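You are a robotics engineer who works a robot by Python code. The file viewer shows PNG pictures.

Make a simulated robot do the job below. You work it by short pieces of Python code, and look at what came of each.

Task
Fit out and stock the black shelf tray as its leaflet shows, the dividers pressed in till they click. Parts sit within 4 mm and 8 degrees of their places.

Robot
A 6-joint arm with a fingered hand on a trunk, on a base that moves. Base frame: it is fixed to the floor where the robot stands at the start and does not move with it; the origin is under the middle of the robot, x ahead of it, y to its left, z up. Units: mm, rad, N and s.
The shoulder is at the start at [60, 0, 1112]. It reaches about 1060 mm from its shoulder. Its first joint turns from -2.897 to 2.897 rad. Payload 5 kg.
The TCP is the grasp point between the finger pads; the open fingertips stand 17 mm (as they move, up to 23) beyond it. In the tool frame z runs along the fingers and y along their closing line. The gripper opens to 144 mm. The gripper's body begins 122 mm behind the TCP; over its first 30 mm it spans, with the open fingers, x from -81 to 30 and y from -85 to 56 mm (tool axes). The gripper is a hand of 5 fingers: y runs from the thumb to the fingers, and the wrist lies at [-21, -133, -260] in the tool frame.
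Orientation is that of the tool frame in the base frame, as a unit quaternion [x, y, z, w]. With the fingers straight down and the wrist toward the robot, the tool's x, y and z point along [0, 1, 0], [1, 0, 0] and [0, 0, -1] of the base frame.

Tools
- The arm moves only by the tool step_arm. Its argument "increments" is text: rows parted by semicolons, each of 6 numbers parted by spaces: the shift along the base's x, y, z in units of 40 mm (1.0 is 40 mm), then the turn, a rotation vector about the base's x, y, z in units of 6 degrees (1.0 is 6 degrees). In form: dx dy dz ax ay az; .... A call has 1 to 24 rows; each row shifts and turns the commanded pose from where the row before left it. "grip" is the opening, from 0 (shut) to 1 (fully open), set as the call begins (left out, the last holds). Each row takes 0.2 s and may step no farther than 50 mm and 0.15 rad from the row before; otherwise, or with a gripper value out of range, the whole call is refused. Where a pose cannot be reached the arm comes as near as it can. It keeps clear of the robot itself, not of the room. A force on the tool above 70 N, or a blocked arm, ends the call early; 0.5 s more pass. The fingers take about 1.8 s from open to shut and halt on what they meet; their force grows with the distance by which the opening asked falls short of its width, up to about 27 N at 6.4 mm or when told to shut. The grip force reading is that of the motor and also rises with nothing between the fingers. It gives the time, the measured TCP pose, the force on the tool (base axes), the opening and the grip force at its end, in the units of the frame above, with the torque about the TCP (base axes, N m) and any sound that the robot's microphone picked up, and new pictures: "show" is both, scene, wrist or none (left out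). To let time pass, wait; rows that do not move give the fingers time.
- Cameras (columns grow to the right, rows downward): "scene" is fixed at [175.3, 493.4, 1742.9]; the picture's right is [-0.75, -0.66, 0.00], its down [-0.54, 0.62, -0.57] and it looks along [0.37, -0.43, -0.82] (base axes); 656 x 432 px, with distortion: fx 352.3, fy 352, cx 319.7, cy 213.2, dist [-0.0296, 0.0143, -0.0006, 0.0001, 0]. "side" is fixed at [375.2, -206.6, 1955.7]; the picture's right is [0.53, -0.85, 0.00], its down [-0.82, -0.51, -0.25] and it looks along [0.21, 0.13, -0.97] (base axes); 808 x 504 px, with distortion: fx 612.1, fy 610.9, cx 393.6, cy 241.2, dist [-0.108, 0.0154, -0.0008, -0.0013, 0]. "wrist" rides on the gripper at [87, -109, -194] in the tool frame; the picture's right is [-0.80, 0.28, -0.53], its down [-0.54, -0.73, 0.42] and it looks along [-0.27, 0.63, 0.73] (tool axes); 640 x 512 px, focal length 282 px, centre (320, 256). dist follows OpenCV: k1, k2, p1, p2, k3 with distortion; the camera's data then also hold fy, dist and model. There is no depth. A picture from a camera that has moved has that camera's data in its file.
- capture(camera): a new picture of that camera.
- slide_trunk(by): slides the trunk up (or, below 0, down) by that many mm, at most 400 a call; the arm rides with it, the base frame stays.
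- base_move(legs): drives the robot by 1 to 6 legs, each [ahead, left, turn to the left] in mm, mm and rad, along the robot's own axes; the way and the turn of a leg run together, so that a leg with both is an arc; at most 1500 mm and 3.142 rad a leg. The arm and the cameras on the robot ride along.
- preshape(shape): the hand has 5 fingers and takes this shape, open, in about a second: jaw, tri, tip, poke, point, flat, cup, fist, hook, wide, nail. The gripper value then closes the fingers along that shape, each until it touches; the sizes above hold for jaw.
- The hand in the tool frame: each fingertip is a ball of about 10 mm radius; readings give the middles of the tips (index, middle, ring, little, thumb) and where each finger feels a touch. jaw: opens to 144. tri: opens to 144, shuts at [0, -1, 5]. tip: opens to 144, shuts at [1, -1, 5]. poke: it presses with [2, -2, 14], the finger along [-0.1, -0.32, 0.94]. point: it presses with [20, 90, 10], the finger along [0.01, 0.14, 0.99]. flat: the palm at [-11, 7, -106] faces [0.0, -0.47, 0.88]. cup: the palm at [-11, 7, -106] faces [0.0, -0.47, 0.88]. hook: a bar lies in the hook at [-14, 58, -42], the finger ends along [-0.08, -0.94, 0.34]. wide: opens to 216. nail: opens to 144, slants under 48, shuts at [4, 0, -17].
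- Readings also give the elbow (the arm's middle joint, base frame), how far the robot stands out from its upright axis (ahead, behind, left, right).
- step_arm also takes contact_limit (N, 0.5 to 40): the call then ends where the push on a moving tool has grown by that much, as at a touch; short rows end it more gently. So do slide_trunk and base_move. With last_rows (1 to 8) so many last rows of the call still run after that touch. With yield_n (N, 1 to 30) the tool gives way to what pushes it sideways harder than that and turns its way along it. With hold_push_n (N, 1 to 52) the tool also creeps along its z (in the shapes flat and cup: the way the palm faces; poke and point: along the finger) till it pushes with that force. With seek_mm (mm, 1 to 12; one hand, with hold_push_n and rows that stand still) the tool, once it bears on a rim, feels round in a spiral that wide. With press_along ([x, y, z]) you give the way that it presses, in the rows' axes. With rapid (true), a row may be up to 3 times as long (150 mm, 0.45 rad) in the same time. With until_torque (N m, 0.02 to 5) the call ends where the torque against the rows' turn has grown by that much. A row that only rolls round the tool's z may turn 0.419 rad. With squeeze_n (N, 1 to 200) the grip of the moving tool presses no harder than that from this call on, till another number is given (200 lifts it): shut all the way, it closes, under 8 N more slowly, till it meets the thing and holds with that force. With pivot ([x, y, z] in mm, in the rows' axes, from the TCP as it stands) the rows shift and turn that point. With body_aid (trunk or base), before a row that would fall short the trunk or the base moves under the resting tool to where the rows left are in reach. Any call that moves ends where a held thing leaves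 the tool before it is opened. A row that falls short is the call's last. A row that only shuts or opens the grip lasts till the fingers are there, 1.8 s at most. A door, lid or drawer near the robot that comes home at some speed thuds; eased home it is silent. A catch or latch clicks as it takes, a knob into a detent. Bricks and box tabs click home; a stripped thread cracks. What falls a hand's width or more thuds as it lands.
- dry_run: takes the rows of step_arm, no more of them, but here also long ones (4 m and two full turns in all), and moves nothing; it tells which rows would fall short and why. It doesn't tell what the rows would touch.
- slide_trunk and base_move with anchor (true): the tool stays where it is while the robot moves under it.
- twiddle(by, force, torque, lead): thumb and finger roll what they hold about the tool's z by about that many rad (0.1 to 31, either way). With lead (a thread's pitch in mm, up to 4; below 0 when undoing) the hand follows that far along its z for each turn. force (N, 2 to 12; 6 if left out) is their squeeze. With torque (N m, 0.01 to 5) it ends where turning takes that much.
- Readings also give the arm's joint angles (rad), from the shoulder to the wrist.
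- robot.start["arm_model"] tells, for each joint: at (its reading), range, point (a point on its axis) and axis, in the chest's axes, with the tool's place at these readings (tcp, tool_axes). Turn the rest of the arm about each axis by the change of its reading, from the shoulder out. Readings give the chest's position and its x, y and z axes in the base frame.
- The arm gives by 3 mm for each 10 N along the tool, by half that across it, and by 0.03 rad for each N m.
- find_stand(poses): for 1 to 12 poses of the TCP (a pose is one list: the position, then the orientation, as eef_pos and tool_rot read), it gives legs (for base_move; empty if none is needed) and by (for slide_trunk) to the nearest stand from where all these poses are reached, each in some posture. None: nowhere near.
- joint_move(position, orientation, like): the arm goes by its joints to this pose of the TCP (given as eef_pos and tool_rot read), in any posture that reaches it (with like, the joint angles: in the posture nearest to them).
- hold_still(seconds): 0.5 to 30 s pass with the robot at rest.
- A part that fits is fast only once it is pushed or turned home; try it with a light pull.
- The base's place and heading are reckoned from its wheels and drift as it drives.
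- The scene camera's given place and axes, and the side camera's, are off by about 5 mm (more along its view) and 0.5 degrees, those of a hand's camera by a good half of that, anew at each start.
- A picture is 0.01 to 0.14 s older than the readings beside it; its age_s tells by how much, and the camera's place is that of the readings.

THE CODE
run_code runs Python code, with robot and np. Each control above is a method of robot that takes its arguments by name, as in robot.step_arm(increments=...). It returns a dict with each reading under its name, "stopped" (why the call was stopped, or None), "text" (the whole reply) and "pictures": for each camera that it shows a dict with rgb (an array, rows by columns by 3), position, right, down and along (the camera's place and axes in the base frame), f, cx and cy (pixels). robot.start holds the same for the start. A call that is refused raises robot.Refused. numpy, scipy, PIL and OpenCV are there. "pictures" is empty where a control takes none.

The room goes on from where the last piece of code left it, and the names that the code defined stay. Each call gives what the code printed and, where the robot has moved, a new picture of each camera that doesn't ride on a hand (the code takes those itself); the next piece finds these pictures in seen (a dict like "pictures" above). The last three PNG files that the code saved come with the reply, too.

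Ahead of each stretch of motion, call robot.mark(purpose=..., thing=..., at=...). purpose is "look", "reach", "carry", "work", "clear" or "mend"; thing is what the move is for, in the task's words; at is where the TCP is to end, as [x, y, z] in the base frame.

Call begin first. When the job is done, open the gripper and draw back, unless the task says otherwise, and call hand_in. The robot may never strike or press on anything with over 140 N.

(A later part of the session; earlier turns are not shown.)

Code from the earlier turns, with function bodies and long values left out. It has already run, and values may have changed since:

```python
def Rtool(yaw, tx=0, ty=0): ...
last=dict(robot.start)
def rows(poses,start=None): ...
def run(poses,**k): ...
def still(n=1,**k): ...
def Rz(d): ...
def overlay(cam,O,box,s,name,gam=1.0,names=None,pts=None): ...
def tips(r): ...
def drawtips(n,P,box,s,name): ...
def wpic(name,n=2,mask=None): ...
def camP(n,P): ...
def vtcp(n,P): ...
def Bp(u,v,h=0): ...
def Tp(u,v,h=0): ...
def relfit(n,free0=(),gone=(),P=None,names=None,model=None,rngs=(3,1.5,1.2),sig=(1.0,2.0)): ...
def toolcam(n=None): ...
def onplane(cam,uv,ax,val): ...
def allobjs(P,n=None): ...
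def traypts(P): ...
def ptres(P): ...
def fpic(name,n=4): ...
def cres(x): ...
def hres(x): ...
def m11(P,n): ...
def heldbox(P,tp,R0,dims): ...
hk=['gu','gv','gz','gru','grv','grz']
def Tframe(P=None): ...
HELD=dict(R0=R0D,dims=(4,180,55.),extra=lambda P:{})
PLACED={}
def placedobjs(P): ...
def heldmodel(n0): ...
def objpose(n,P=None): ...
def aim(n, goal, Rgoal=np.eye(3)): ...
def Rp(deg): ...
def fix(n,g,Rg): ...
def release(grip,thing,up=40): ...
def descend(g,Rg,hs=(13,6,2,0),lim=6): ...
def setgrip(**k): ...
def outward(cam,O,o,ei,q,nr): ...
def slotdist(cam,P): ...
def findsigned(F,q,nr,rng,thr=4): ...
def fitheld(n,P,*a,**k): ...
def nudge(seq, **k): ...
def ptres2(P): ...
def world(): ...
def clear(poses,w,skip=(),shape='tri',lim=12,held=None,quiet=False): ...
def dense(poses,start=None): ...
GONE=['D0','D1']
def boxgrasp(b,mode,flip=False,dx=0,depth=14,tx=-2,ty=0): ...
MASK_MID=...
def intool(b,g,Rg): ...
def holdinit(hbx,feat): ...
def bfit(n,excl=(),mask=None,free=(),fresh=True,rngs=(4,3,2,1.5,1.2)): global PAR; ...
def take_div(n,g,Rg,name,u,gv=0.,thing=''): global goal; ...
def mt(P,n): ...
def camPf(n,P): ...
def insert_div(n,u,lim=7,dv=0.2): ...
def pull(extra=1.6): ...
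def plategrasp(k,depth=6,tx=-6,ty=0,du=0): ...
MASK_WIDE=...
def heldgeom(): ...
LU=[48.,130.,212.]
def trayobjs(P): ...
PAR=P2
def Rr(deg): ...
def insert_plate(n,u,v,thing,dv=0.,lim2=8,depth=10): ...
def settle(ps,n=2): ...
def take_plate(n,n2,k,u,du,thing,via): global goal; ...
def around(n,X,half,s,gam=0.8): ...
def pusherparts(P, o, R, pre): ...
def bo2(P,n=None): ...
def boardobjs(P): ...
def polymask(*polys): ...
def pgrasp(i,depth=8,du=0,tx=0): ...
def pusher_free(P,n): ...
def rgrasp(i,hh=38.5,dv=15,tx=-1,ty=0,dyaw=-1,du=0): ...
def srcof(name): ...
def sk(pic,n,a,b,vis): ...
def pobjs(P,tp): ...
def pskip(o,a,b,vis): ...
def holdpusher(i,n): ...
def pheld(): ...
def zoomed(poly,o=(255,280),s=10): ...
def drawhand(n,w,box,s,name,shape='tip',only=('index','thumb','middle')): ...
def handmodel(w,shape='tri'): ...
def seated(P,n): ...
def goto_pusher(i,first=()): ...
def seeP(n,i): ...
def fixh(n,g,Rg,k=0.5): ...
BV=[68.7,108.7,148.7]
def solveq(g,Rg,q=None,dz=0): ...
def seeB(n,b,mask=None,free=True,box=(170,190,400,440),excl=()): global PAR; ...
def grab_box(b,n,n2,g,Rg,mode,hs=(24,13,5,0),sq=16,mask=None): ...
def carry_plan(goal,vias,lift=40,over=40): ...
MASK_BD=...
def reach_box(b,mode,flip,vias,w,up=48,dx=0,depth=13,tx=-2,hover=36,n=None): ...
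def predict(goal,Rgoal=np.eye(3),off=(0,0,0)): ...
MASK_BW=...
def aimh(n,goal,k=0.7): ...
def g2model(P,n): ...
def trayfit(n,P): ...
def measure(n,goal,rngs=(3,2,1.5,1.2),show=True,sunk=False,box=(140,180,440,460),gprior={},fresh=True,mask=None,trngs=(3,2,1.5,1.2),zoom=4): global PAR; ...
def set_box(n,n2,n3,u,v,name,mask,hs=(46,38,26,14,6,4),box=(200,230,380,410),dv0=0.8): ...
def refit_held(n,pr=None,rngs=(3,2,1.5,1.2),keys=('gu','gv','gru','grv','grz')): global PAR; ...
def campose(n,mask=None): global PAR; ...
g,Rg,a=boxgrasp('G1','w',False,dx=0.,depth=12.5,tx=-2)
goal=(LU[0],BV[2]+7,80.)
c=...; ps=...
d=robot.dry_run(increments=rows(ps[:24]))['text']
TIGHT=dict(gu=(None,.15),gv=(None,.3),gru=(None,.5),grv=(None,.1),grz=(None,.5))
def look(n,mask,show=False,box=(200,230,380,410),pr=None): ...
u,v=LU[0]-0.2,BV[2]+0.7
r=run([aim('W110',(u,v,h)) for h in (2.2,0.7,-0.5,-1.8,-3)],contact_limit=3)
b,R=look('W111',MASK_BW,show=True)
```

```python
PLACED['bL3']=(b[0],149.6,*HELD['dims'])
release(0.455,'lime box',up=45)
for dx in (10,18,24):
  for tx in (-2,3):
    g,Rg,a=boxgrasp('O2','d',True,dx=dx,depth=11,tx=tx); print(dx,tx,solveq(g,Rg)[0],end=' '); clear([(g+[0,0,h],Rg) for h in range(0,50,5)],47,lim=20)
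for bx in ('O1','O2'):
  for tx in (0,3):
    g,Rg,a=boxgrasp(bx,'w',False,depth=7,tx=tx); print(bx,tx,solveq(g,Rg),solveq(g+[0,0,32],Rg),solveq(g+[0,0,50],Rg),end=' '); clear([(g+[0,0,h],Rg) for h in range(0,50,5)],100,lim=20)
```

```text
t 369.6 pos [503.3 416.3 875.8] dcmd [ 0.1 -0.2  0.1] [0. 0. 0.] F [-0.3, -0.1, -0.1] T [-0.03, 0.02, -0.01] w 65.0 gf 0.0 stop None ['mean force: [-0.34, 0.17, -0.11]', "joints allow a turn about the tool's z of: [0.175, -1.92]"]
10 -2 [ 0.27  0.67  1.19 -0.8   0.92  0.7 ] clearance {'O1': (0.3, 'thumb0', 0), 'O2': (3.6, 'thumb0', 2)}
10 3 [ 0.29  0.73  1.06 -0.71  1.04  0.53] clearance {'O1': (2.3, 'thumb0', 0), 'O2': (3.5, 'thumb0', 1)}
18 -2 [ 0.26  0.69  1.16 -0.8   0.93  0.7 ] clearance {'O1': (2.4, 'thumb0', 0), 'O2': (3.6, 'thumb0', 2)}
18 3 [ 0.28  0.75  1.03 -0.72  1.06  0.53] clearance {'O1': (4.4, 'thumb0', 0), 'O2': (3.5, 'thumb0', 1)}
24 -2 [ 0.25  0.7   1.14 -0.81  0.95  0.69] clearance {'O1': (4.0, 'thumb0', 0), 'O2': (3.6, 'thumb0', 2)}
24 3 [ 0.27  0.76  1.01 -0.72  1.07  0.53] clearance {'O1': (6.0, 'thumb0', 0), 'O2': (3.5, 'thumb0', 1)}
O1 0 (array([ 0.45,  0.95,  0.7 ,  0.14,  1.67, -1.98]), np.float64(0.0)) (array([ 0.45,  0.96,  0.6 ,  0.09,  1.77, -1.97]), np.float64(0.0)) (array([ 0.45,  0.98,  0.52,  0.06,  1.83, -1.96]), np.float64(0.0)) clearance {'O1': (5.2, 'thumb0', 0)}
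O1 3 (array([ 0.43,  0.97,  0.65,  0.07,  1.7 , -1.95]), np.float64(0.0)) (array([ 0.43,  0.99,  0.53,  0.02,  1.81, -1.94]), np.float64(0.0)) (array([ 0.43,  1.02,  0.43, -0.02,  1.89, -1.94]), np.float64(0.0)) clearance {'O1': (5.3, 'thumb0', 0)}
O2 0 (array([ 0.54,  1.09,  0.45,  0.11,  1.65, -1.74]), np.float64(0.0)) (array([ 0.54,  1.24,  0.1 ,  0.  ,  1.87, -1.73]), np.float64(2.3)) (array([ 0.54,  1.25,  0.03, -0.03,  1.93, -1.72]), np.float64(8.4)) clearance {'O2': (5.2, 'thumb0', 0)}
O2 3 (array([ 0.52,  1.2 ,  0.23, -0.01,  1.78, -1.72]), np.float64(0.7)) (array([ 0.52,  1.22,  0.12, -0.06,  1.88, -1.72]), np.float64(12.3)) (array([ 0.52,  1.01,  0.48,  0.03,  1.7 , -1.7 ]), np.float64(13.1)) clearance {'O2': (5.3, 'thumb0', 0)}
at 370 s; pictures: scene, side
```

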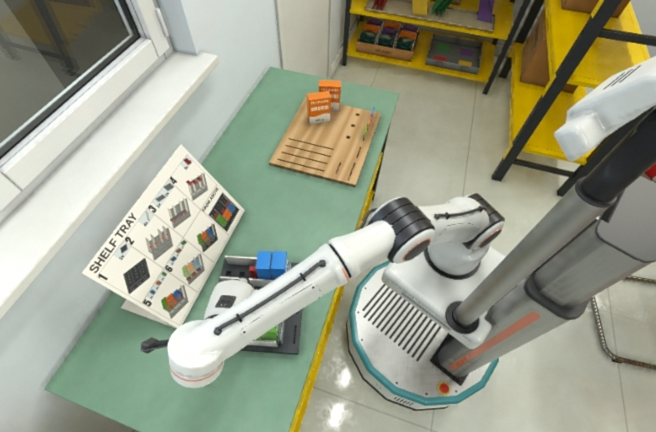

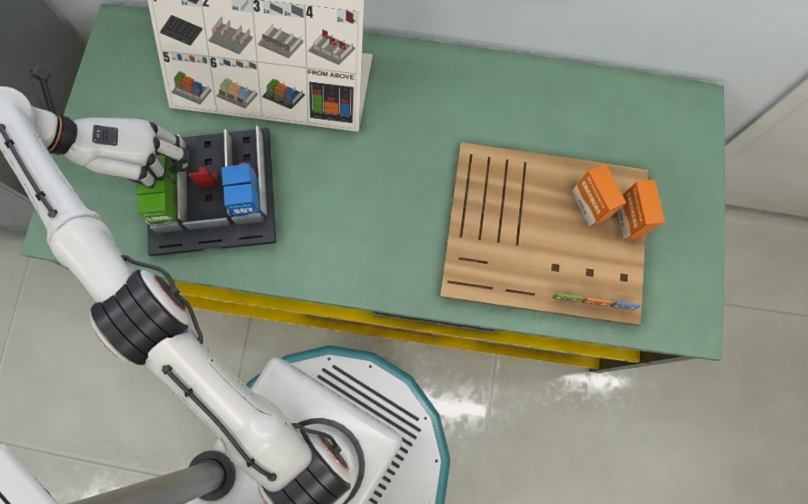

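```python
ps,g,Rg,c=reach_box('O2','d',True,[(Tp(200,150,150),Rtool(-52,-2,0)),(Bp(-40,170,175),Rtool(-52,-1,0)),(Bp(270,215,180),Rtool(-52,1,0))],48,up=50,dx=20,depth=10,tx=1,hover=31)
assert c>4
robot.mark(purpose='reach',thing='orange box',at=list(g))
r=run(ps[:4]); r=run(settle(ps[4:],2),grip=0.33)
seeB('W112','O2',mask=MASK_MID,box=(130,190,400,440))
```

```text
24 rows; max err 0.0 max dq [0.1  0.11 0.17 0.08 0.15 0.09] min|q5| 1.08 end [ 0.27  0.72  1.02 -0.75  1.09  0.53]
clearance {'bL2': (10.4, 'middle0', 0), 'bL3': (4.2, 'thumb0', 0)}
clearance {'O1': (16.5, 'thumb0', 81), 'O2': (15.1, 'index0', 81)}
t 371.1 pos [571.4 326.7 926.2] dcmd [ 1.2 -2.4 -1.7] [ 0.05  0.4  -0.1 ] F [0.4, 0.4, 1.2] T [0.0, -0.07, 0.01] w 65.1 gf 0.0 stop None ["joints allow a turn about the tool's z of: [0.524, -1.745]"]
t 376.4 pos [ 946.4 -419.7  923.5] dcmd [ 1.2 -0.5  2.2] [ 0.   -0.1  -0.57] F [-1.2, 0.3, -0.1] T [0.0, -0.01, -0.02] w 47.0 gf 0.1 stop None ['mean force: [0.33, -0.24, -0.07]', "joints allow a turn about the tool's z of: [0.524, -1.396]"]
fit: [('W112', 418, 0.08)]
vtcp-cmd [ 1.37 -0.64  1.56] [-0.18  0.1  -0.47] reading-cmd [ 1.18 -0.46  2.18]
fit: [('W112', 125, 0.27)]
O2 moved [-0.3  -0.   -0.19]
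tips in box frame (w,d,z from top) [[ 33.05 -35.31  21.28]
 [  8.35 -35.61  22.26]
 [ 21.19  33.03  23.01]]
at 376 s; pictures: scene, side, a.png
```

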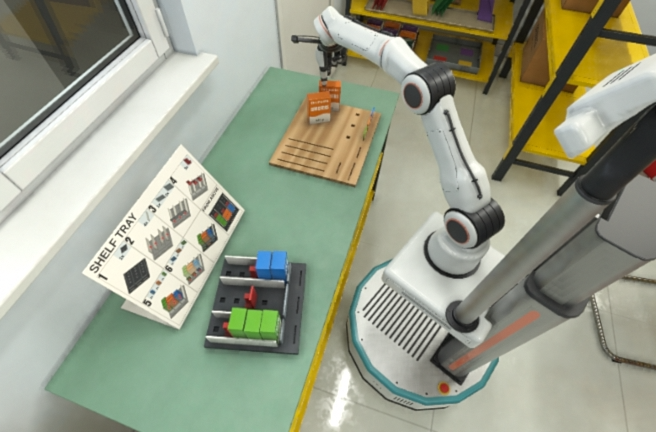

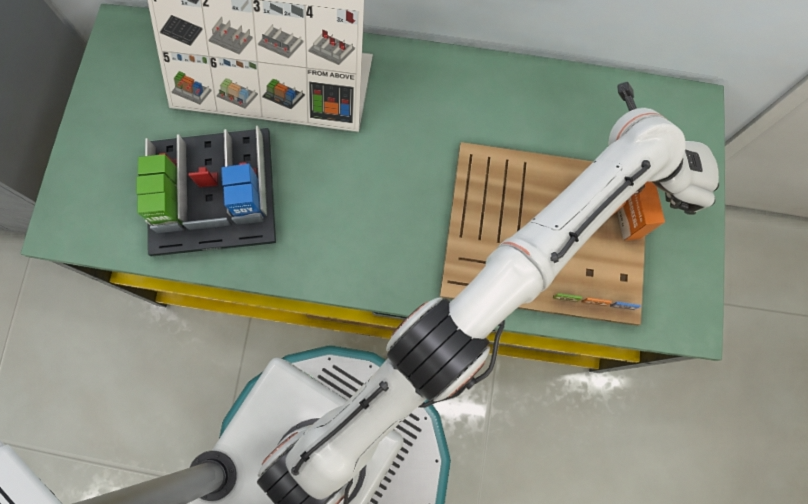

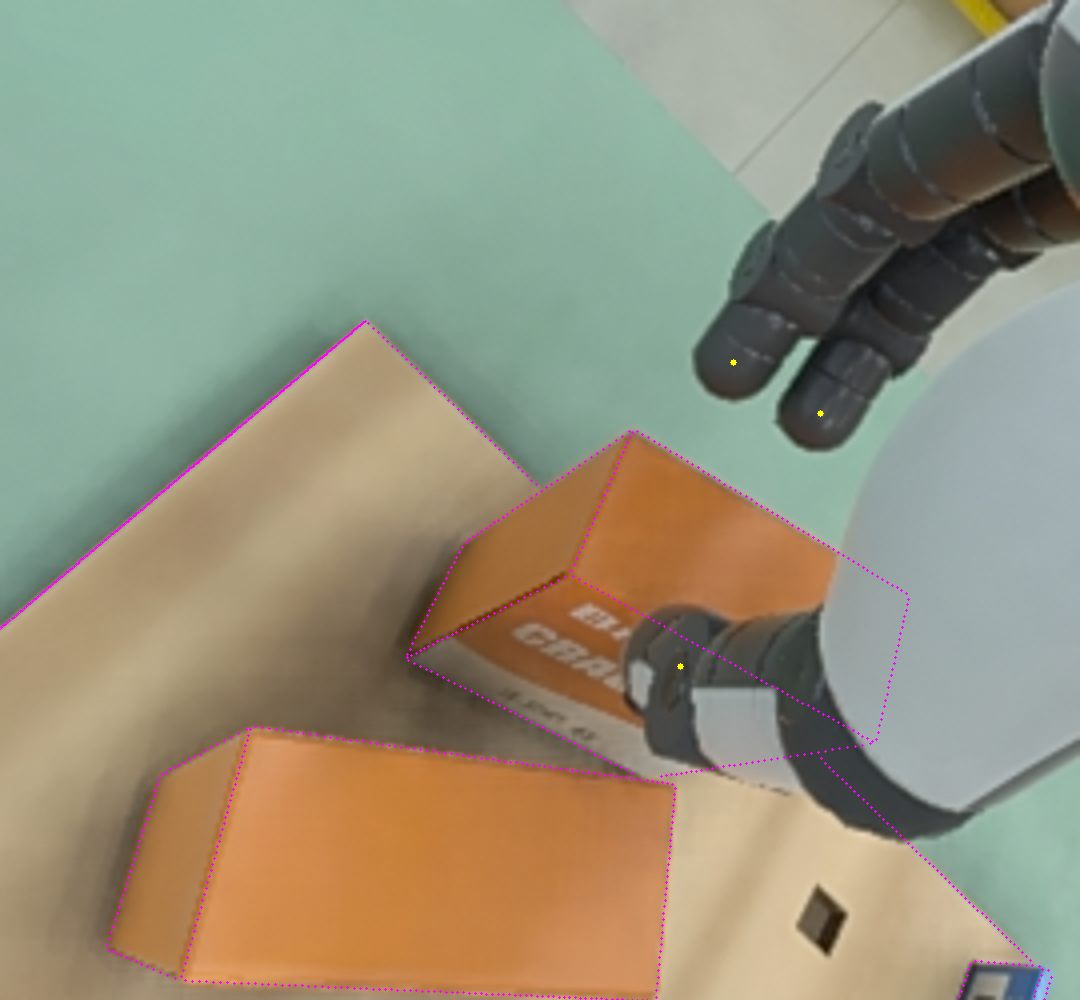

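```python
g,Rg,a=boxgrasp('O2','d',True,dx=20,depth=10,tx=1); g=g-Rg[:,1]*0.6
clear([(g+[0,0,h],Rg) for h in range(0,30,3)],47,lim=10)
grab_box('O2','W112','W113',g,Rg,'d',hs=(22,15,9,4,0))
goal=(LU[1],BV[0]+0.5,112.)
ps,c,hp_=carry_plan(goal,lambda hR:[(Bp(352,140,185),Rtool(-50,0,0)),(Bp(230,95,205),Rtool(-42,0,0)),(Bp(40,100,230),Rtool(-20,0,0)),(Bp(-140,150,243),Rtool(15,0,0))],lift=22,over=16)
O={k:v for k,v in world().items() if k[0] in 'GBOLb'}; O['held']=heldbox(PAR,vtcp('W113',PAR),HELD['R0'],HELD['dims'])
overlay(camP('W113',PAR),O,(160,220,400,470),4,'a.png',0.8)
```

```text
clearance {'O1': (3.7, 'thumb0', 0), 'O2': (4.2, 'thumb0', 3)}
t 378.1 pos [ 942.4 -416.1  889. ] dcmd [-1.5  2.4 -0.5] [-0.26  0.22 -0.12] F [-0.6, 0.6, 0.8] T [0.01, 0.03, 0.0] w 47.0 gf 0.0 stop None ["joints allow a turn about the tool's z of: [0.698, -1.571]"]
t 379.6 pos [ 942.3 -416.   888.9] dcmd [-1.6  2.5 -0.6] [-0.26  0.22 -0.12] F [0.0, 1.3, 0.4] T [-0.02, -0.04, 0.0] w 34.8 gf 16.3 stop None ['mean force: [-0.02, -0.04, -0.14]', 'touch: [[11.8, 19.9, 5.6], [-12.7, 19.9, 5.7], -, -, [1.5, -18.0, 3.7]]', "joints allow a turn about the tool's z of: [0.698, -1.571]"]
[[11.7, 28.4, 6.0], [-12.8, 28.6, 6.0], [-34.4, -9.6, -86.4], [-51.2, -10.5, -94.9], [1.2, -26.1, 4.1]]
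fit: [('W113', 474, 0.08)]
vtcp-cmd [-0.88  0.59 -0.59] [-0.38  0.28 -0.21] reading-cmd [-1.61  2.51 -0.65]
grip [19.3, 1.9, 6.7, 0.0, 0.0, 0.0]
25 rows; max err 0.0 max dq [0.11 0.13 0.16 0.06 0.05 0.1 ] min|q5| 0.83 end [-1.12 -0.08  1.9  -0.62  0.91  0.41]
clearance {'board': (6.1, 'held', 0), 'O1': (8.7, 'thumb0', 2), 'bR1': (17.4, 'held', 96), 'bR2': (16.0, 'held', 96), 'bL1': (15.7, 'held', 96), 'bL2': (16.0, 'held', 96)}
at 380 s; pictures: scene, side, a.png
```

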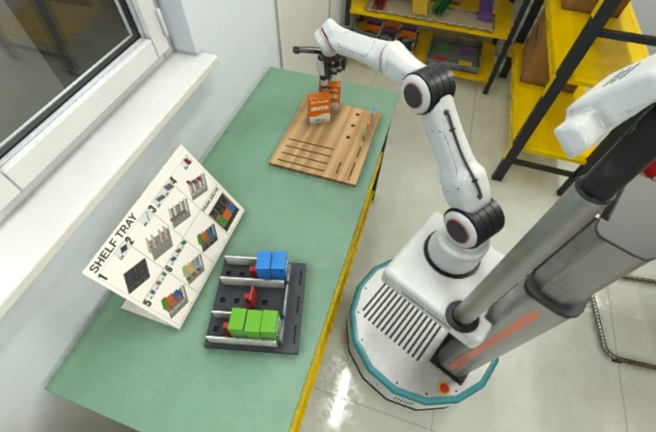

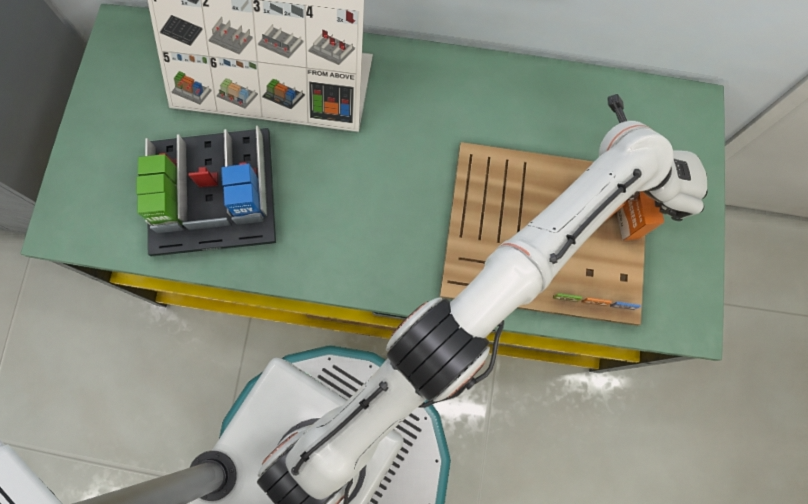

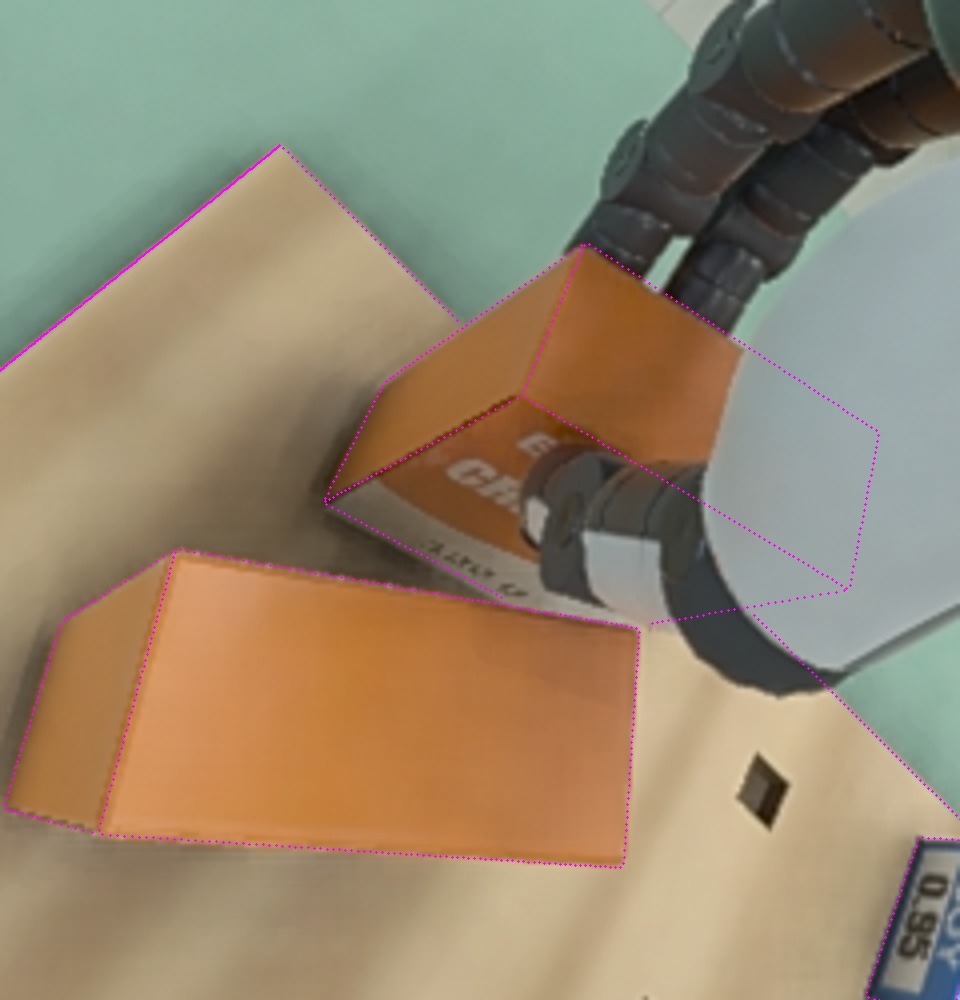

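```python
goal=(LU[1],BV[0]+1,60.)
ps,c,hp_=carry_plan(goal,lambda hR:[(Bp(354,135,180),Rtool(-50,0,0)),(Bp(230,95,205),Rtool(-42,0,0)),(Bp(40,100,230),Rtool(-20,0,0)),(Bp(-140,150,245),Rtool(15,0,0)),(predict((LU[1]+20,BV[0]+1,132))[0],hR)],lift=22,over=55)
assert c>5.5
robot.mark(purpose='carry',thing='orange box',at=list(hp_-[0,0,60]))
r=run(ps[:5]); r=run(settle(ps[5:],2))
campose('W114',MASK_BD); b,R=refit_held('W114')
overlay(camP('W114',PAR),heldmodel('W114')(PAR,0),(160,220,400,440),5,'a.png',0.6)
```

```text
27 rows; max err 0.0 max dq [0.11 0.12 0.14 0.06 0.09 0.1 ] min|q5| 0.77 end [-1.12 -0.05  1.99 -0.64  0.77  0.53]
clearance {'board': (6.1, 'held', 0), 'O1': (8.7, 'thumb0', 2), 'pd1': (15.8, 'held', 104), 'pd2': (16.0, 'held', 104), 'bR1': (13.2, 'held', 95), 'bR2': (12.3, 'held', 97), 'bL1': (13.7, 'held', 100), 'bL2': (14.0, 'held', 100)}
t 381.1 pos [ 830.4 -423.7  963.9] dcmd [-2.   4.5  0.7] [-0.45 -0.42 -0.27] F [-0.5, 0.0, -1.6] T [0.04, 0.05, 0.0] w 34.6 gf 16.1 stop None ['touch: [[12.3, 20.5, 6.2], [-12.8, 19.7, 6.1], -, -, [0.2, -17.3, 4.1]]', "joints allow a turn about the tool's z of: [1.396, -1.92]"]
t 386.6 pos [474.8 317.9 951.3] dcmd [-0.4 -0.1 -0.3] [ 0.12  0.11 -0.1 ] F [-0.6, -0.2, -0.8] T [0.03, 0.04, 0.02] w 33.5 gf 16.1 stop None ['mean force: [-0.03, 0.13, -1.49]', 'touch: [[12.1, 19.2, 4.4], [-12.0, 18.5, 4.9], -, -, [0.2, -17.7, 3.8]]', "joints allow a turn about the tool's z of: [2.269, -2.269]"]
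fit: [('W114', 822, 0.15)]
vtcp-cmd [ 0.78 -1.71  0.6 ]
fit: [('W114', 227, 0.19)]
W114 grip [19.03, 0.4, 6.66, 1.0, 1.44, 0.74] bottom [128.15  70.06  61.16] rot [0.98 1.43 0.6 ]
at 387 s; pictures: scene, side, a.png
```

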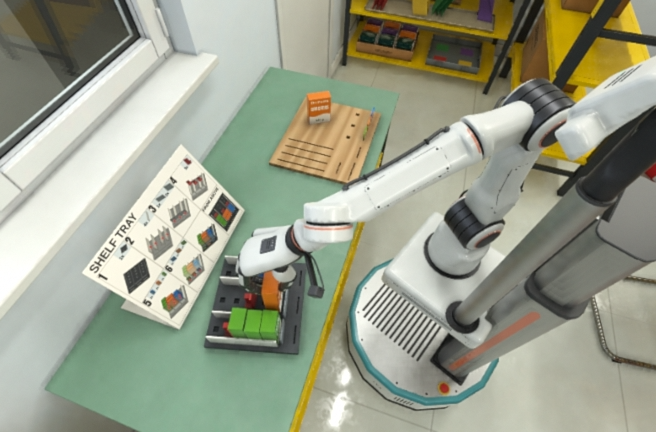

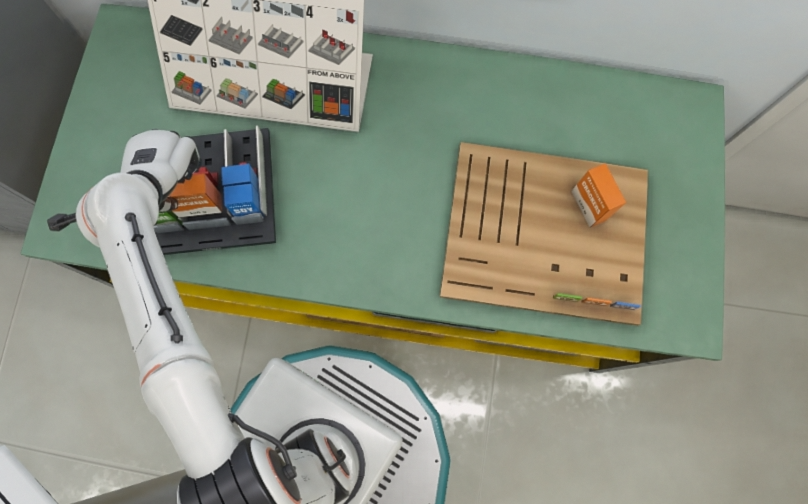

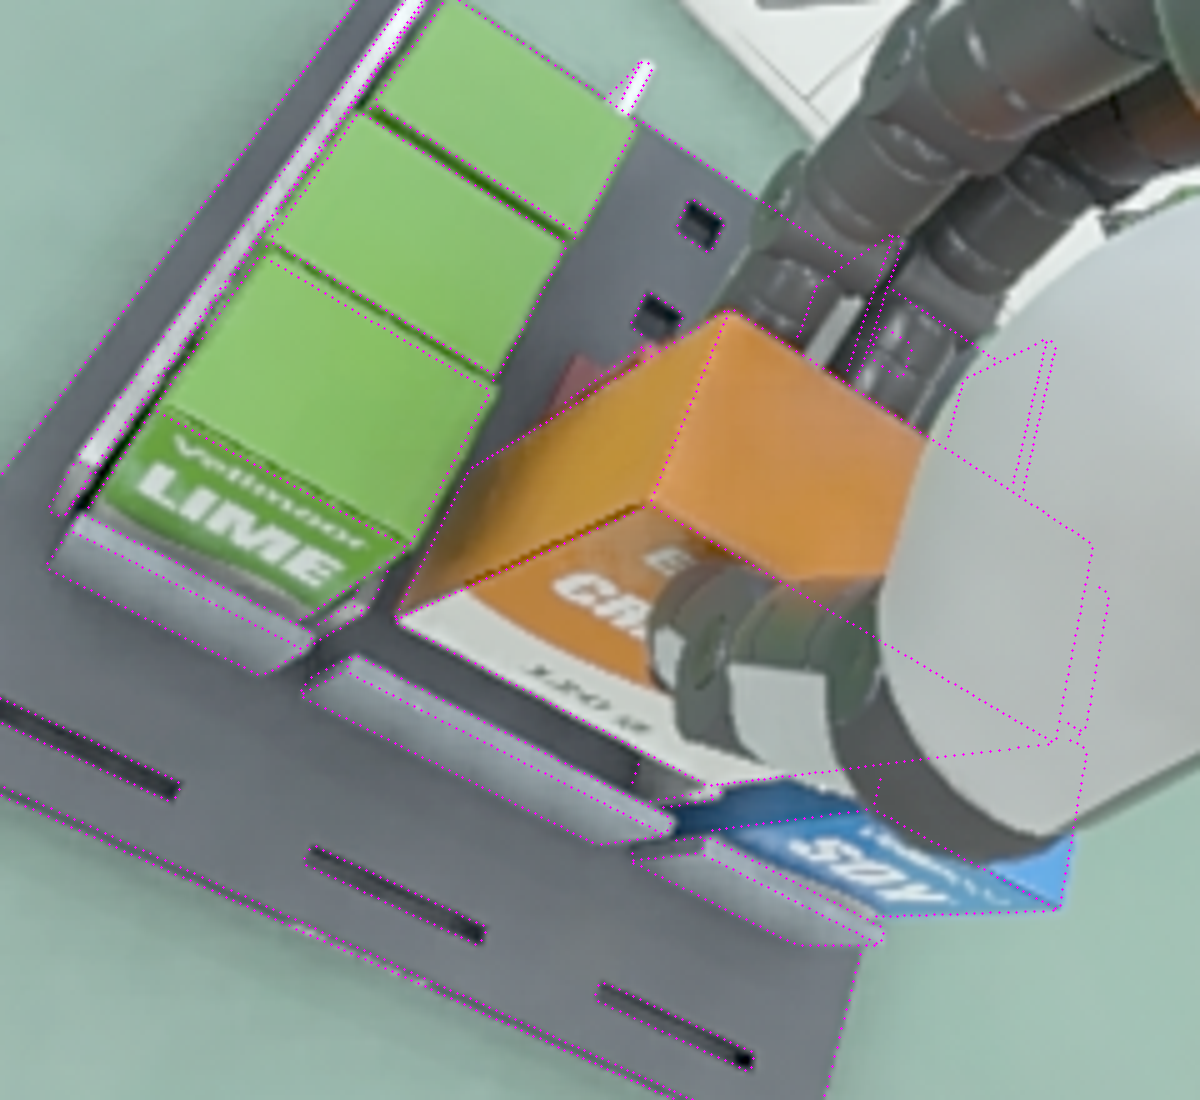

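```python
u,v=LU[1],BV[0]
r=run([aimh('W114',(u,v+dv,h)) for dv,h in ((1.5,55),(1.5,47),(1.5,38),(1,26),(0.5,14),(0.3,6),(0.3,4))],contact_limit=3); assert not r['stopped']
b,R=look('W115',MASK_BD)
r=run([aim('W115',(u,v,h)) for h in (2.2,0.7,-0.5,-1.8,-3)],contact_limit=3)
b,R=look('W116',MASK_BD,show=True)
```

```text
t 389.5 pos [476.8 320.7 894.5] dcmd [1.1 1.8 0.3] [ 0.26  0.09 -0.01] F [0.1, 0.6, -1.6] T [0.02, 0.03, 0.03] w 33.7 gf 15.7 stop None ['touch: [[11.3, 20.9, 5.1], [-11.7, 20.1, 4.3], -, -, [0.7, -17.9, 4.2]]', "joints allow a turn about the tool's z of: [3.491, -0.175]"]
fit: [('W115', 751, 0.14)]
vtcp-cmd [1.99 0.14 0.43]
fit: [('W115', 137, 0.2)]
W115 grip [18.32, 0.49, 6.66, -0.39, 1.45, -0.5] bottom [128.72  68.19   3.97] rot [-1.4   0.19 -1.15]
t 390.9 pos [475.3 316.  891.3] dcmd [ 1.1 -0.6  4.1] [-0.02 -0.15 -0.25] F [0.5, -0.4, 0.0] T [0.02, 0.0, -0.02] w 34.2 gf 15.8 stop stopped in row 4: the force on the tool changed by as much as was asked; the commanded pose now lies on the row's line, as far along as the tool got ['touch: [[11.6, 19.8, 4.8], [-11.6, 19.1, 4.9], -, -, [-0.6, -17.9, 4.7]]', "joints allow a turn about the tool's z of: [3.491, -0.175]", "stopped in row 4: the force on the tool changed by as much as was asked; the commanded pose now lies on the row's line, as far along as the tool got"]
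fit: [('W116', 829, 0.14)]
vtcp-cmd [0.48 0.09 0.64]
fit: [('W116', 130, 0.18)]
W116 grip [18.83, 0.8, 6.66, -0.84, 1.56, 0.34] bottom [131.01  67.65   1.4 ] rot [-0.29 -0.12  0.68]
at 391 s; pictures: scene, side, a.png
```

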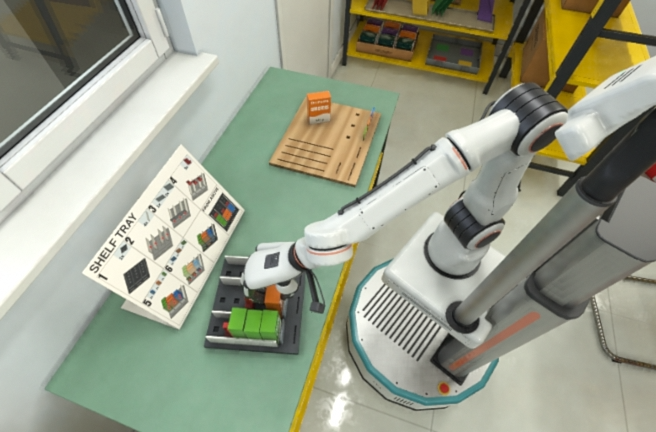

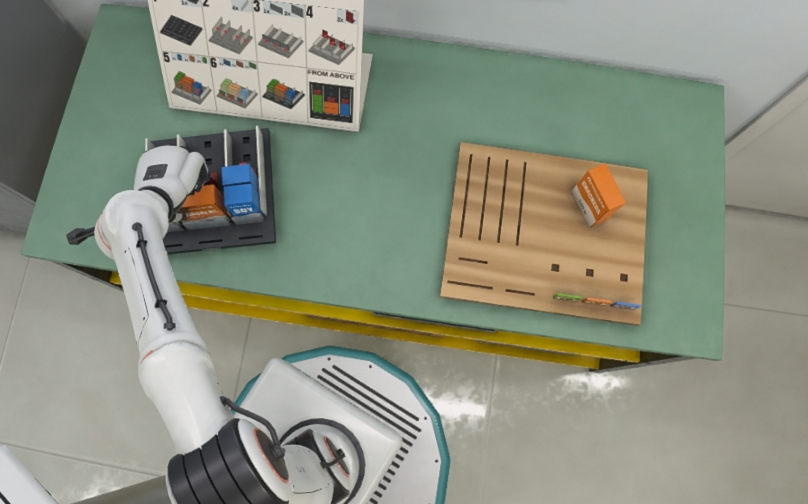

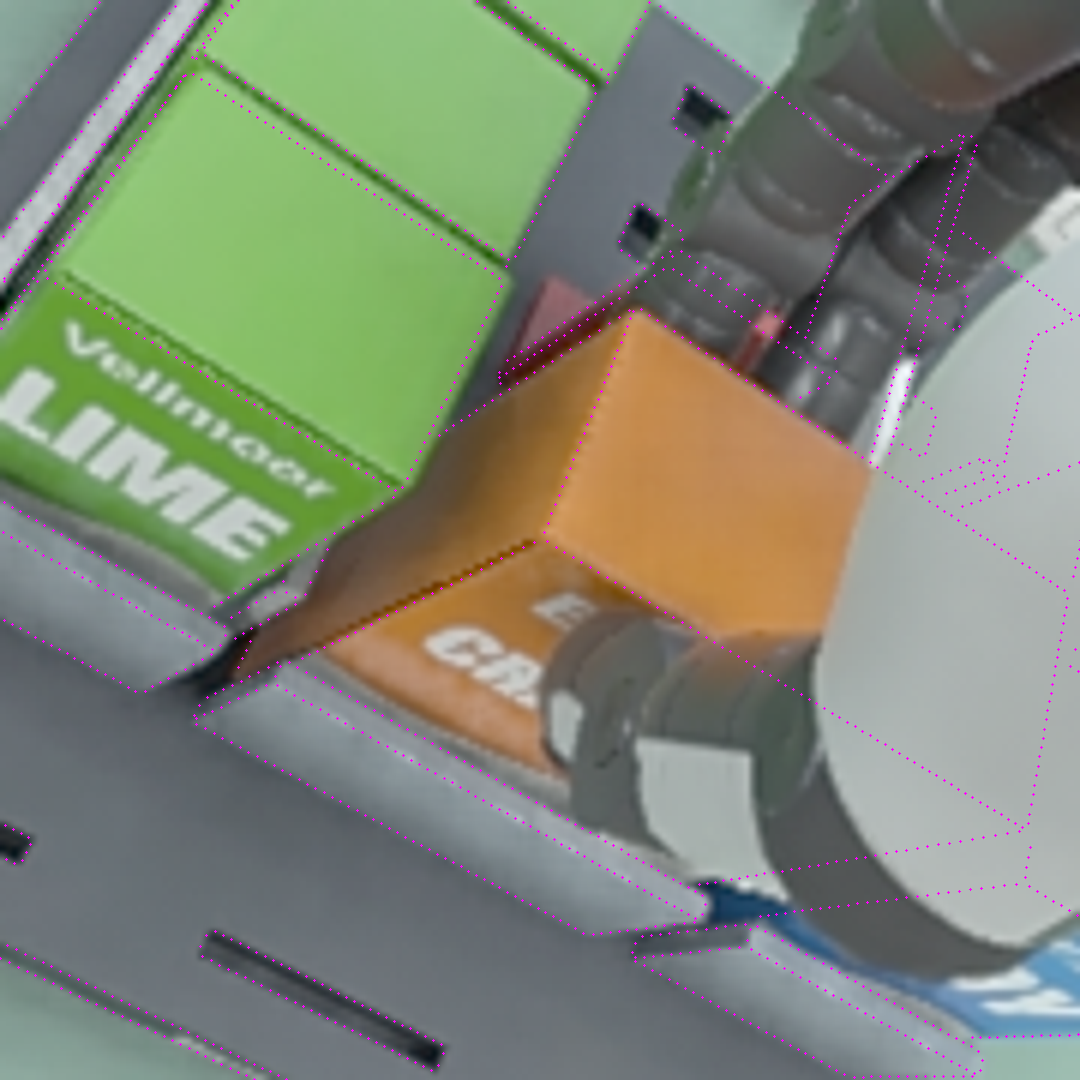

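```python
PLACED['bM1']=(b[0],b[1],*HELD['dims'])
release(0.35,'orange box',up=45)
ps,g,Rg,c=reach_box('O1','w',False,[(Tp(260,110,170),Rtool(42,0,0)),(Bp(0,170,175),Rtool(48,0,0))],100,up=45,depth=6.5,tx=0.5,hover=27)
d=robot.dry_run(increments=rows(ps[:24]))['text']; print(d[:200])
assert c>4 and d.startswith('every')
robot.mark(purpose='reach',thing='orange box',at=list(g))
r=run(settle(ps,2),grip=0.69)
MASK_W100=polymask([(297,250),(312,222),(350,185),(392,170),(450,165),(640,255),(640,512),(600,512),(480,410),(455,355),(385,420),(335,425),(282,405),(272,378),(285,360),(330,358),(340,300),(318,280)])
seeB('W117','O1',mask=MASK_W100,box=(130,170,400,440))
```

```text
t 392.4 pos [475.3 316.  891.6] dcmd [0.  0.  0.3] [0. 0. 0.] F [0.7, -0.1, -0.2] T [0.01, -0.01, 0.02] w 50.3 gf 0.2 stop None ['mean force: [-0.03, -0.06, -0.25]', "joints allow a turn about the tool's z of: [3.491, -0.175]"]
20 rows; max err 0.0 max dq [0.13 0.17 0.28 0.19 0.15 0.26] min|q5| 0.62 end [ 0.45  0.96  0.61  0.09  1.76 -1.96]
clearance {'bM1': (5.5, 'index0', 0)}
clearance {'O1': (16.5, 'index0', 65)}
every row is in reach
fingertips at the last pose, as now bent (base frame): [[923.0, -310.0, 915.0], [942.0, -324.0, 915.0], [935.0, -374.0, 1002.0], [948.0, -385.0, 1012.0], [890.0, -374.0, 918.0]]
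t 397.8 pos [ 911.  -344.3  922.5] dcmd [-2.   2.4  1.7] [0.15 0.03 0.1 ] F [-0.2, -0.4, 0.0] T [0.01, 0.05, -0.01] w 99.3 gf 0.0 stop None ['mean force: [-0.01, -0.05, -0.19]', "joints allow a turn about the tool's z of: [2.793, 0.0]"]
fit: [('W117', 234, 0.1)]
vtcp-cmd [-1.59  0.09  1.27] [ 0.23 -0.03  0.08] reading-cmd [-2.01  2.42  1.68]
fit: [('W117', 195, 0.23)]
O1 moved [-0.07  0.4   0.24]
tips in box frame (w,d,z from top) [[ 59.01  13.18  20.78]
 [ 59.43 -11.42  19.92]
 [-62.02   1.22  22.58]]
at 398 s; pictures: scene, side, a.png
```

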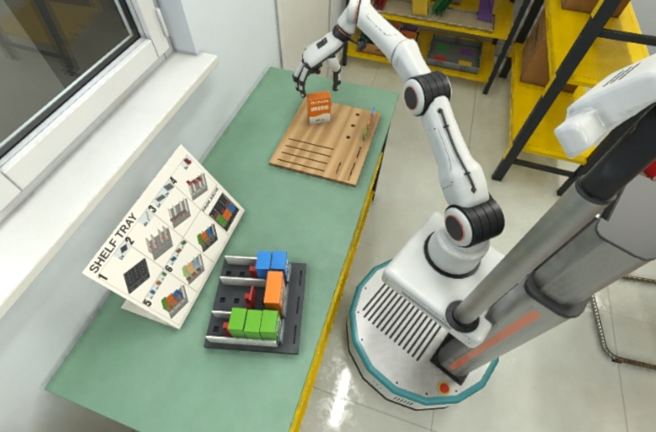

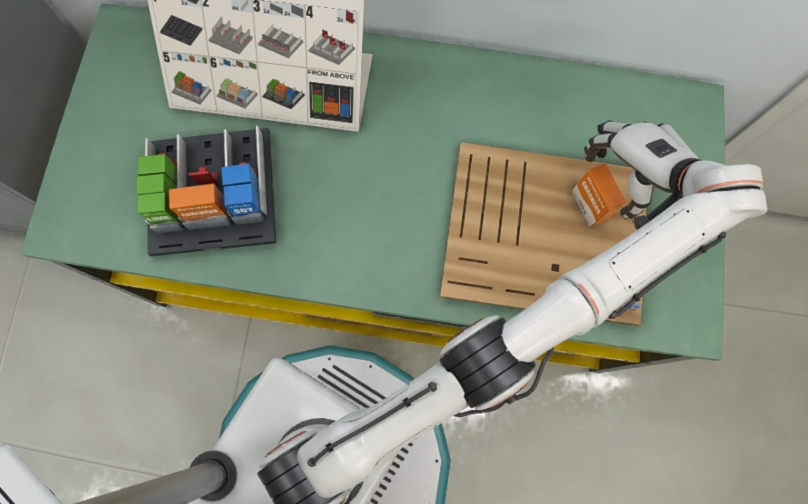

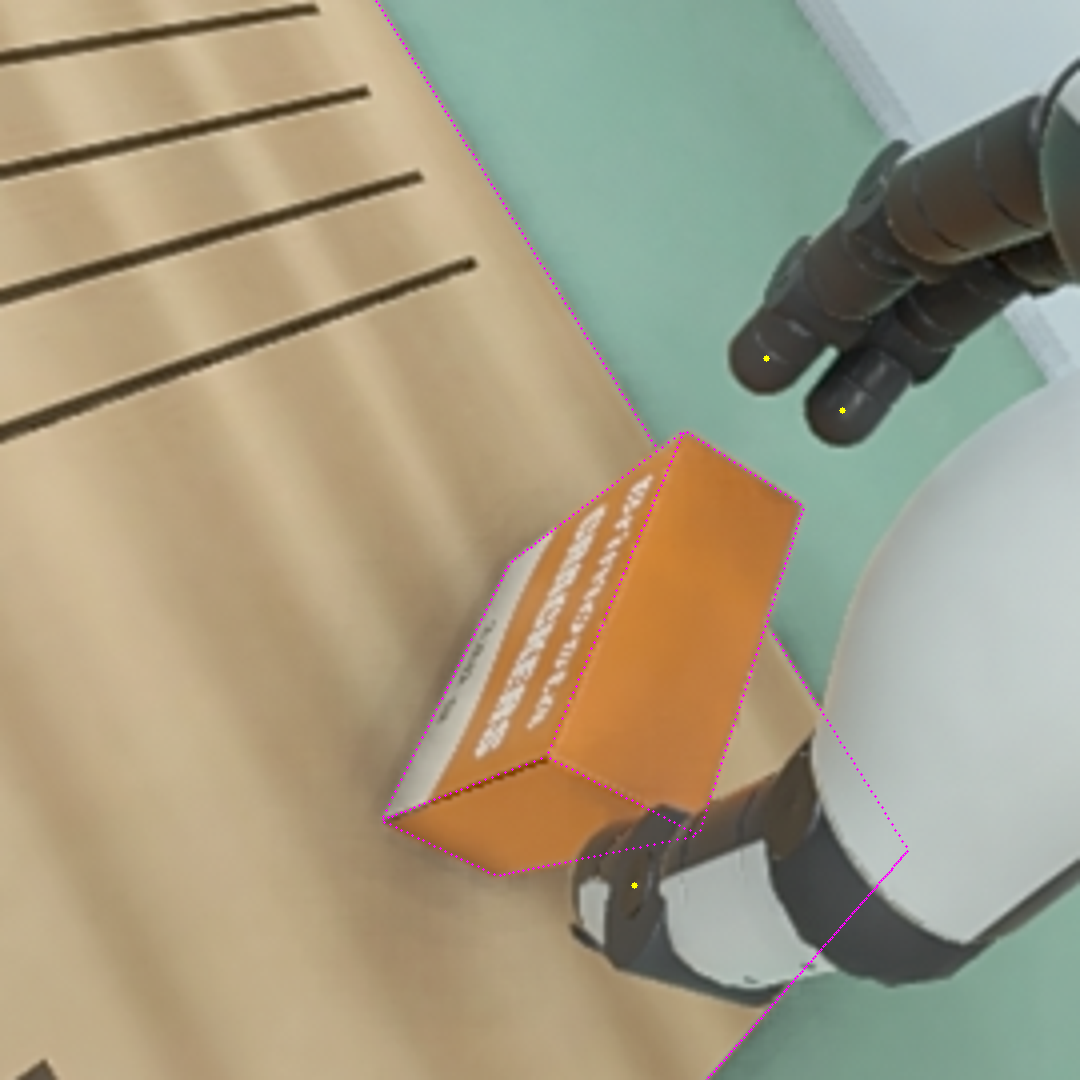

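```python
g,Rg,a=boxgrasp('O1','w',False,depth=7,tx=0.5); g1,R1=fixh('W117',g,Rg,0.6)
descend(g1,R1,hs=(18,10,4,0),lim=4)
p,R=bfit('W118',mask=MASK_W100)
T=p+np.array(last['fingertips'])@R.T; c,Rb,h=world()['O1']; print('tips in box frame',(T[[0,1,4]]-c-[0,0,h[2]])@Rb, last['fingertips'])
overlay(camP('W118',PAR),{k:v for k,v in world().items() if k[0] in 'GBOLb'},(190,210,400,430),5,'a.png',0.8,pts=T[[0,1,4]])
```

```text
t 399.4 pos [ 911.6 -344.2  893.9] dcmd [-2.3  2.2  1.3] [ 0.52  0.07 -0.06] F [-0.2, 0.5, -0.7] T [-0.02, 0.0, -0.02] w 99.3 gf 0.1 stop None ["joints allow a turn about the tool's z of: [2.793, -0.175]"]
fit: [('W118', 325, 0.13)]
vtcp-cmd [-0.2   0.38  1.56] [ 0.47 -0.01 -0.05] reading-cmd [-2.29  2.17  1.34]
tips in box frame [[ 60.85  11.77  -7.2 ]
 [ 61.29 -12.83  -8.07]
 [-60.17  -0.27  -5.36]] [[12.3, 59.8, 5.4], [-12.3, 60.3, 6.2], [-35.0, -10.4, -78.1], [-51.1, -12.4, -88.0], [0.0, -61.2, 4.2]]
at 399 s; pictures: scene, side, a.png
```

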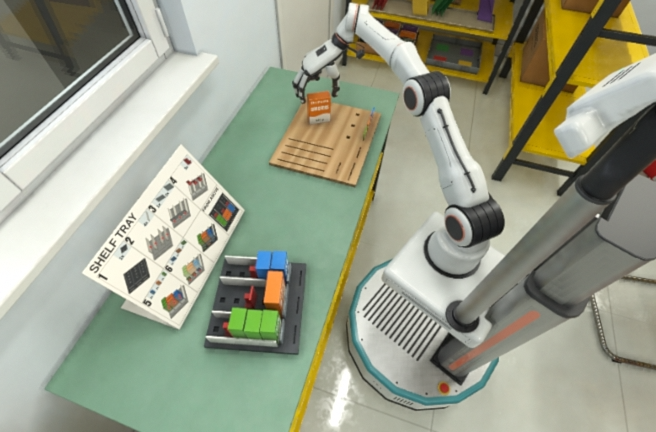

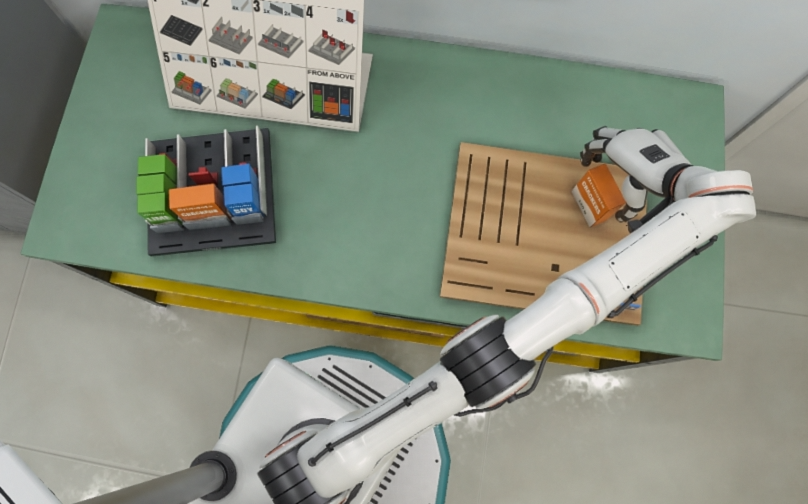

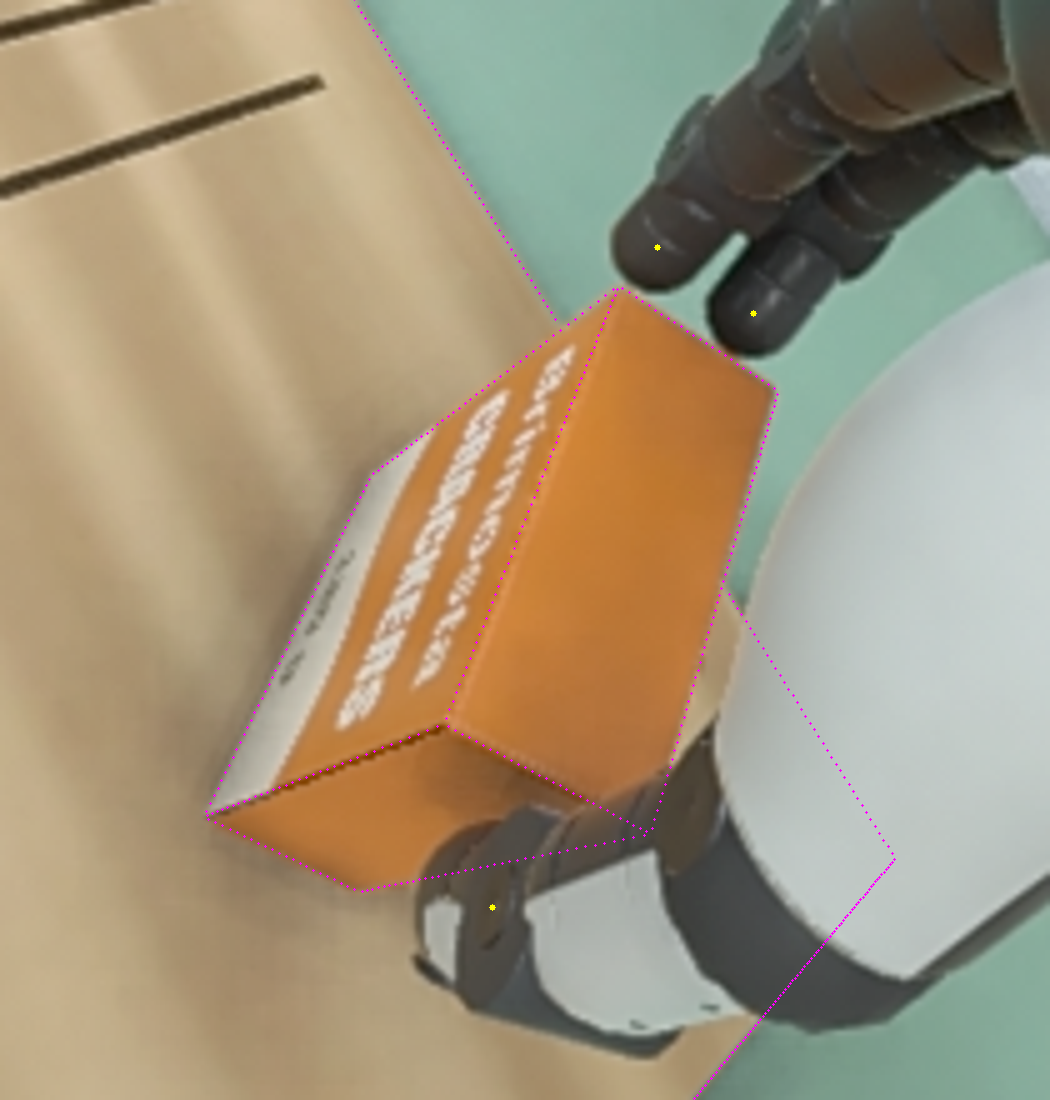

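```python
r=still(1,grip=0.0,squeeze_n=14); assert r['grip_force']>10 and not r['stopped']; print(r['fingertips'])
p,R=bfit('W119',mask=MASK_W100)
c,Rb,h=intool('O1',p,R)
if Rb[1,0]<0: Rb=Rb@Rz(180)
holdinit((c,Rb,h),'orange'); GONE.append('O1'); print([round(float(PAR[k]),1) for k in hk])
goal=(LU[1]+0.5,BV[1]+7,82.)
ps,c,hp_=carry_plan(goal,lambda hR:[(Bp(170,200,185),Rtool(25,0,0)),(Bp(-30,190,230),Rtool(-15,0,0)),(Tp(250,125,250),Rtool(-45,0,0)),(predict((LU[1]+15,BV[1]+9,130))[0],hR)],lift=22,over=36)
for hh in (40,10,5,3.5,2): print(hh,end=' '); clear(predict((LU[1]+0.5,BV[1],hh)),83,lim=6); clear(predict((LU[1]+0.5,BV[1],hh)),89,lim=6)
print(robot.dry_run(increments=rows(ps[::2]+[ps[-1]]))['text'][:200])
```

```text
t 400.9 pos [ 911.4 -344.5  893.5] dcmd [-2.5  1.9  0.9] [ 0.67  0.15 -0.06] F [0.5, 0.3, 0.1] T [-0.01, 0.01, -0.03] w 79.0 gf 14.0 stop None ['mean force: [-0.15, 0.14, 0.03]', 'touch: [[11.9, 40.9, 6.2], [-12.5, 41.7, 5.0], -, -, [0.7, -43.8, 3.5]]', "joints allow a turn about the tool's z of: [2.793, -0.175]"]
[[11.7, 48.4, 6.0], [-11.2, 49.4, 5.5], [-34.9, -9.4, -85.3], [-51.2, -10.2, -93.3], [0.1, -51.7, 4.4]]
fit: [('W119', 325, 0.15)]
vtcp-cmd [-0.45 -0.11  0.94] [ 0.49 -0.02 -0.04] reading-cmd [-2.49  1.87  0.94]
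[-0.5, 0.5, 2.1, 0.0, 0.0, 0.0]
24 rows; max err 0.0 max dq [0.12 0.18 0.28 0.23 0.21 0.36] min|q5| 0.75 end [-1.2   0.51  1.21 -1.32  2.19  1.34]
clearance {'board': (4.7, 'held', 0), 'pp1': (13.1, 'held', 92), 'bR1': (16.1, 'held', 87), 'bR2': (10.1, 'held', 87), 'bL1': (17.1, 'held', 91), 'bL2': (14.3, 'held', 91), 'bL3': (12.9, 'held', 91), 'bM1': (10.7, 'held', 88)}
40 clearance {}
clearance {}
10 clearance {'bM1': (3.0, 'middle0', 0)}
clearance {'bM1': (5.3, 'middle0', 0)}
5 clearance {'bR1': (5.3, 'middle0', 0), 'bR2': (1.9, 'middle0', 0), 'bL2': (2.9, 'thumb0', 0), 'bM1': (2.8, 'middle0', 0)}
clearance {'bR1': (4.6, 'middle0', 0), 'bR2': (1.4, 'middle0', 0), 'bL2': (2.1, 'thumb0', 0), 'bM1': (5.1, 'middle0', 0)}
3.5 clearance {'bR1': (4.2, 'middle0', 0), 'bR2': (0.4, 'middle0', 0), 'bL2': (1.6, 'thumb0', 0), 'bM1': (2.8, 'middle0', 0)}
clearance {'bR1': (3.4, 'middle0', 0), 'bR2': (-0.1, 'middle0', 0), 'bL2': (0.7, 'thumb0', 0), 'bM1': (5.1, 'middle0', 0)}
2 clearance {'bR1': (3.2, 'middle0', 0), 'bR2': (-1.0, 'middle0', 0), 'bL2': (0.2, 'thumb0', 0), 'bM1': (2.8, 'middle0', 0)}
clearance {'bR1': (2.4, 'middle0', 0), 'bR2': (-1.6, 'middle0', 0), 'bL2': (-0.8, 'thumb0', 0), 'bM1': (5.1, 'middle0', 0)}
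every row is in reach
fingertips at the last pose, as now bent (base frame): [[563.0, 301.0, 973.0], [544.0, 286.0, 974.0], [490.0, 318.0, 1064.0], [477.0, 309.0, 1073.0], [492.0, 374.0, 975.0]]
at 401 s; pictures: scene, side
```

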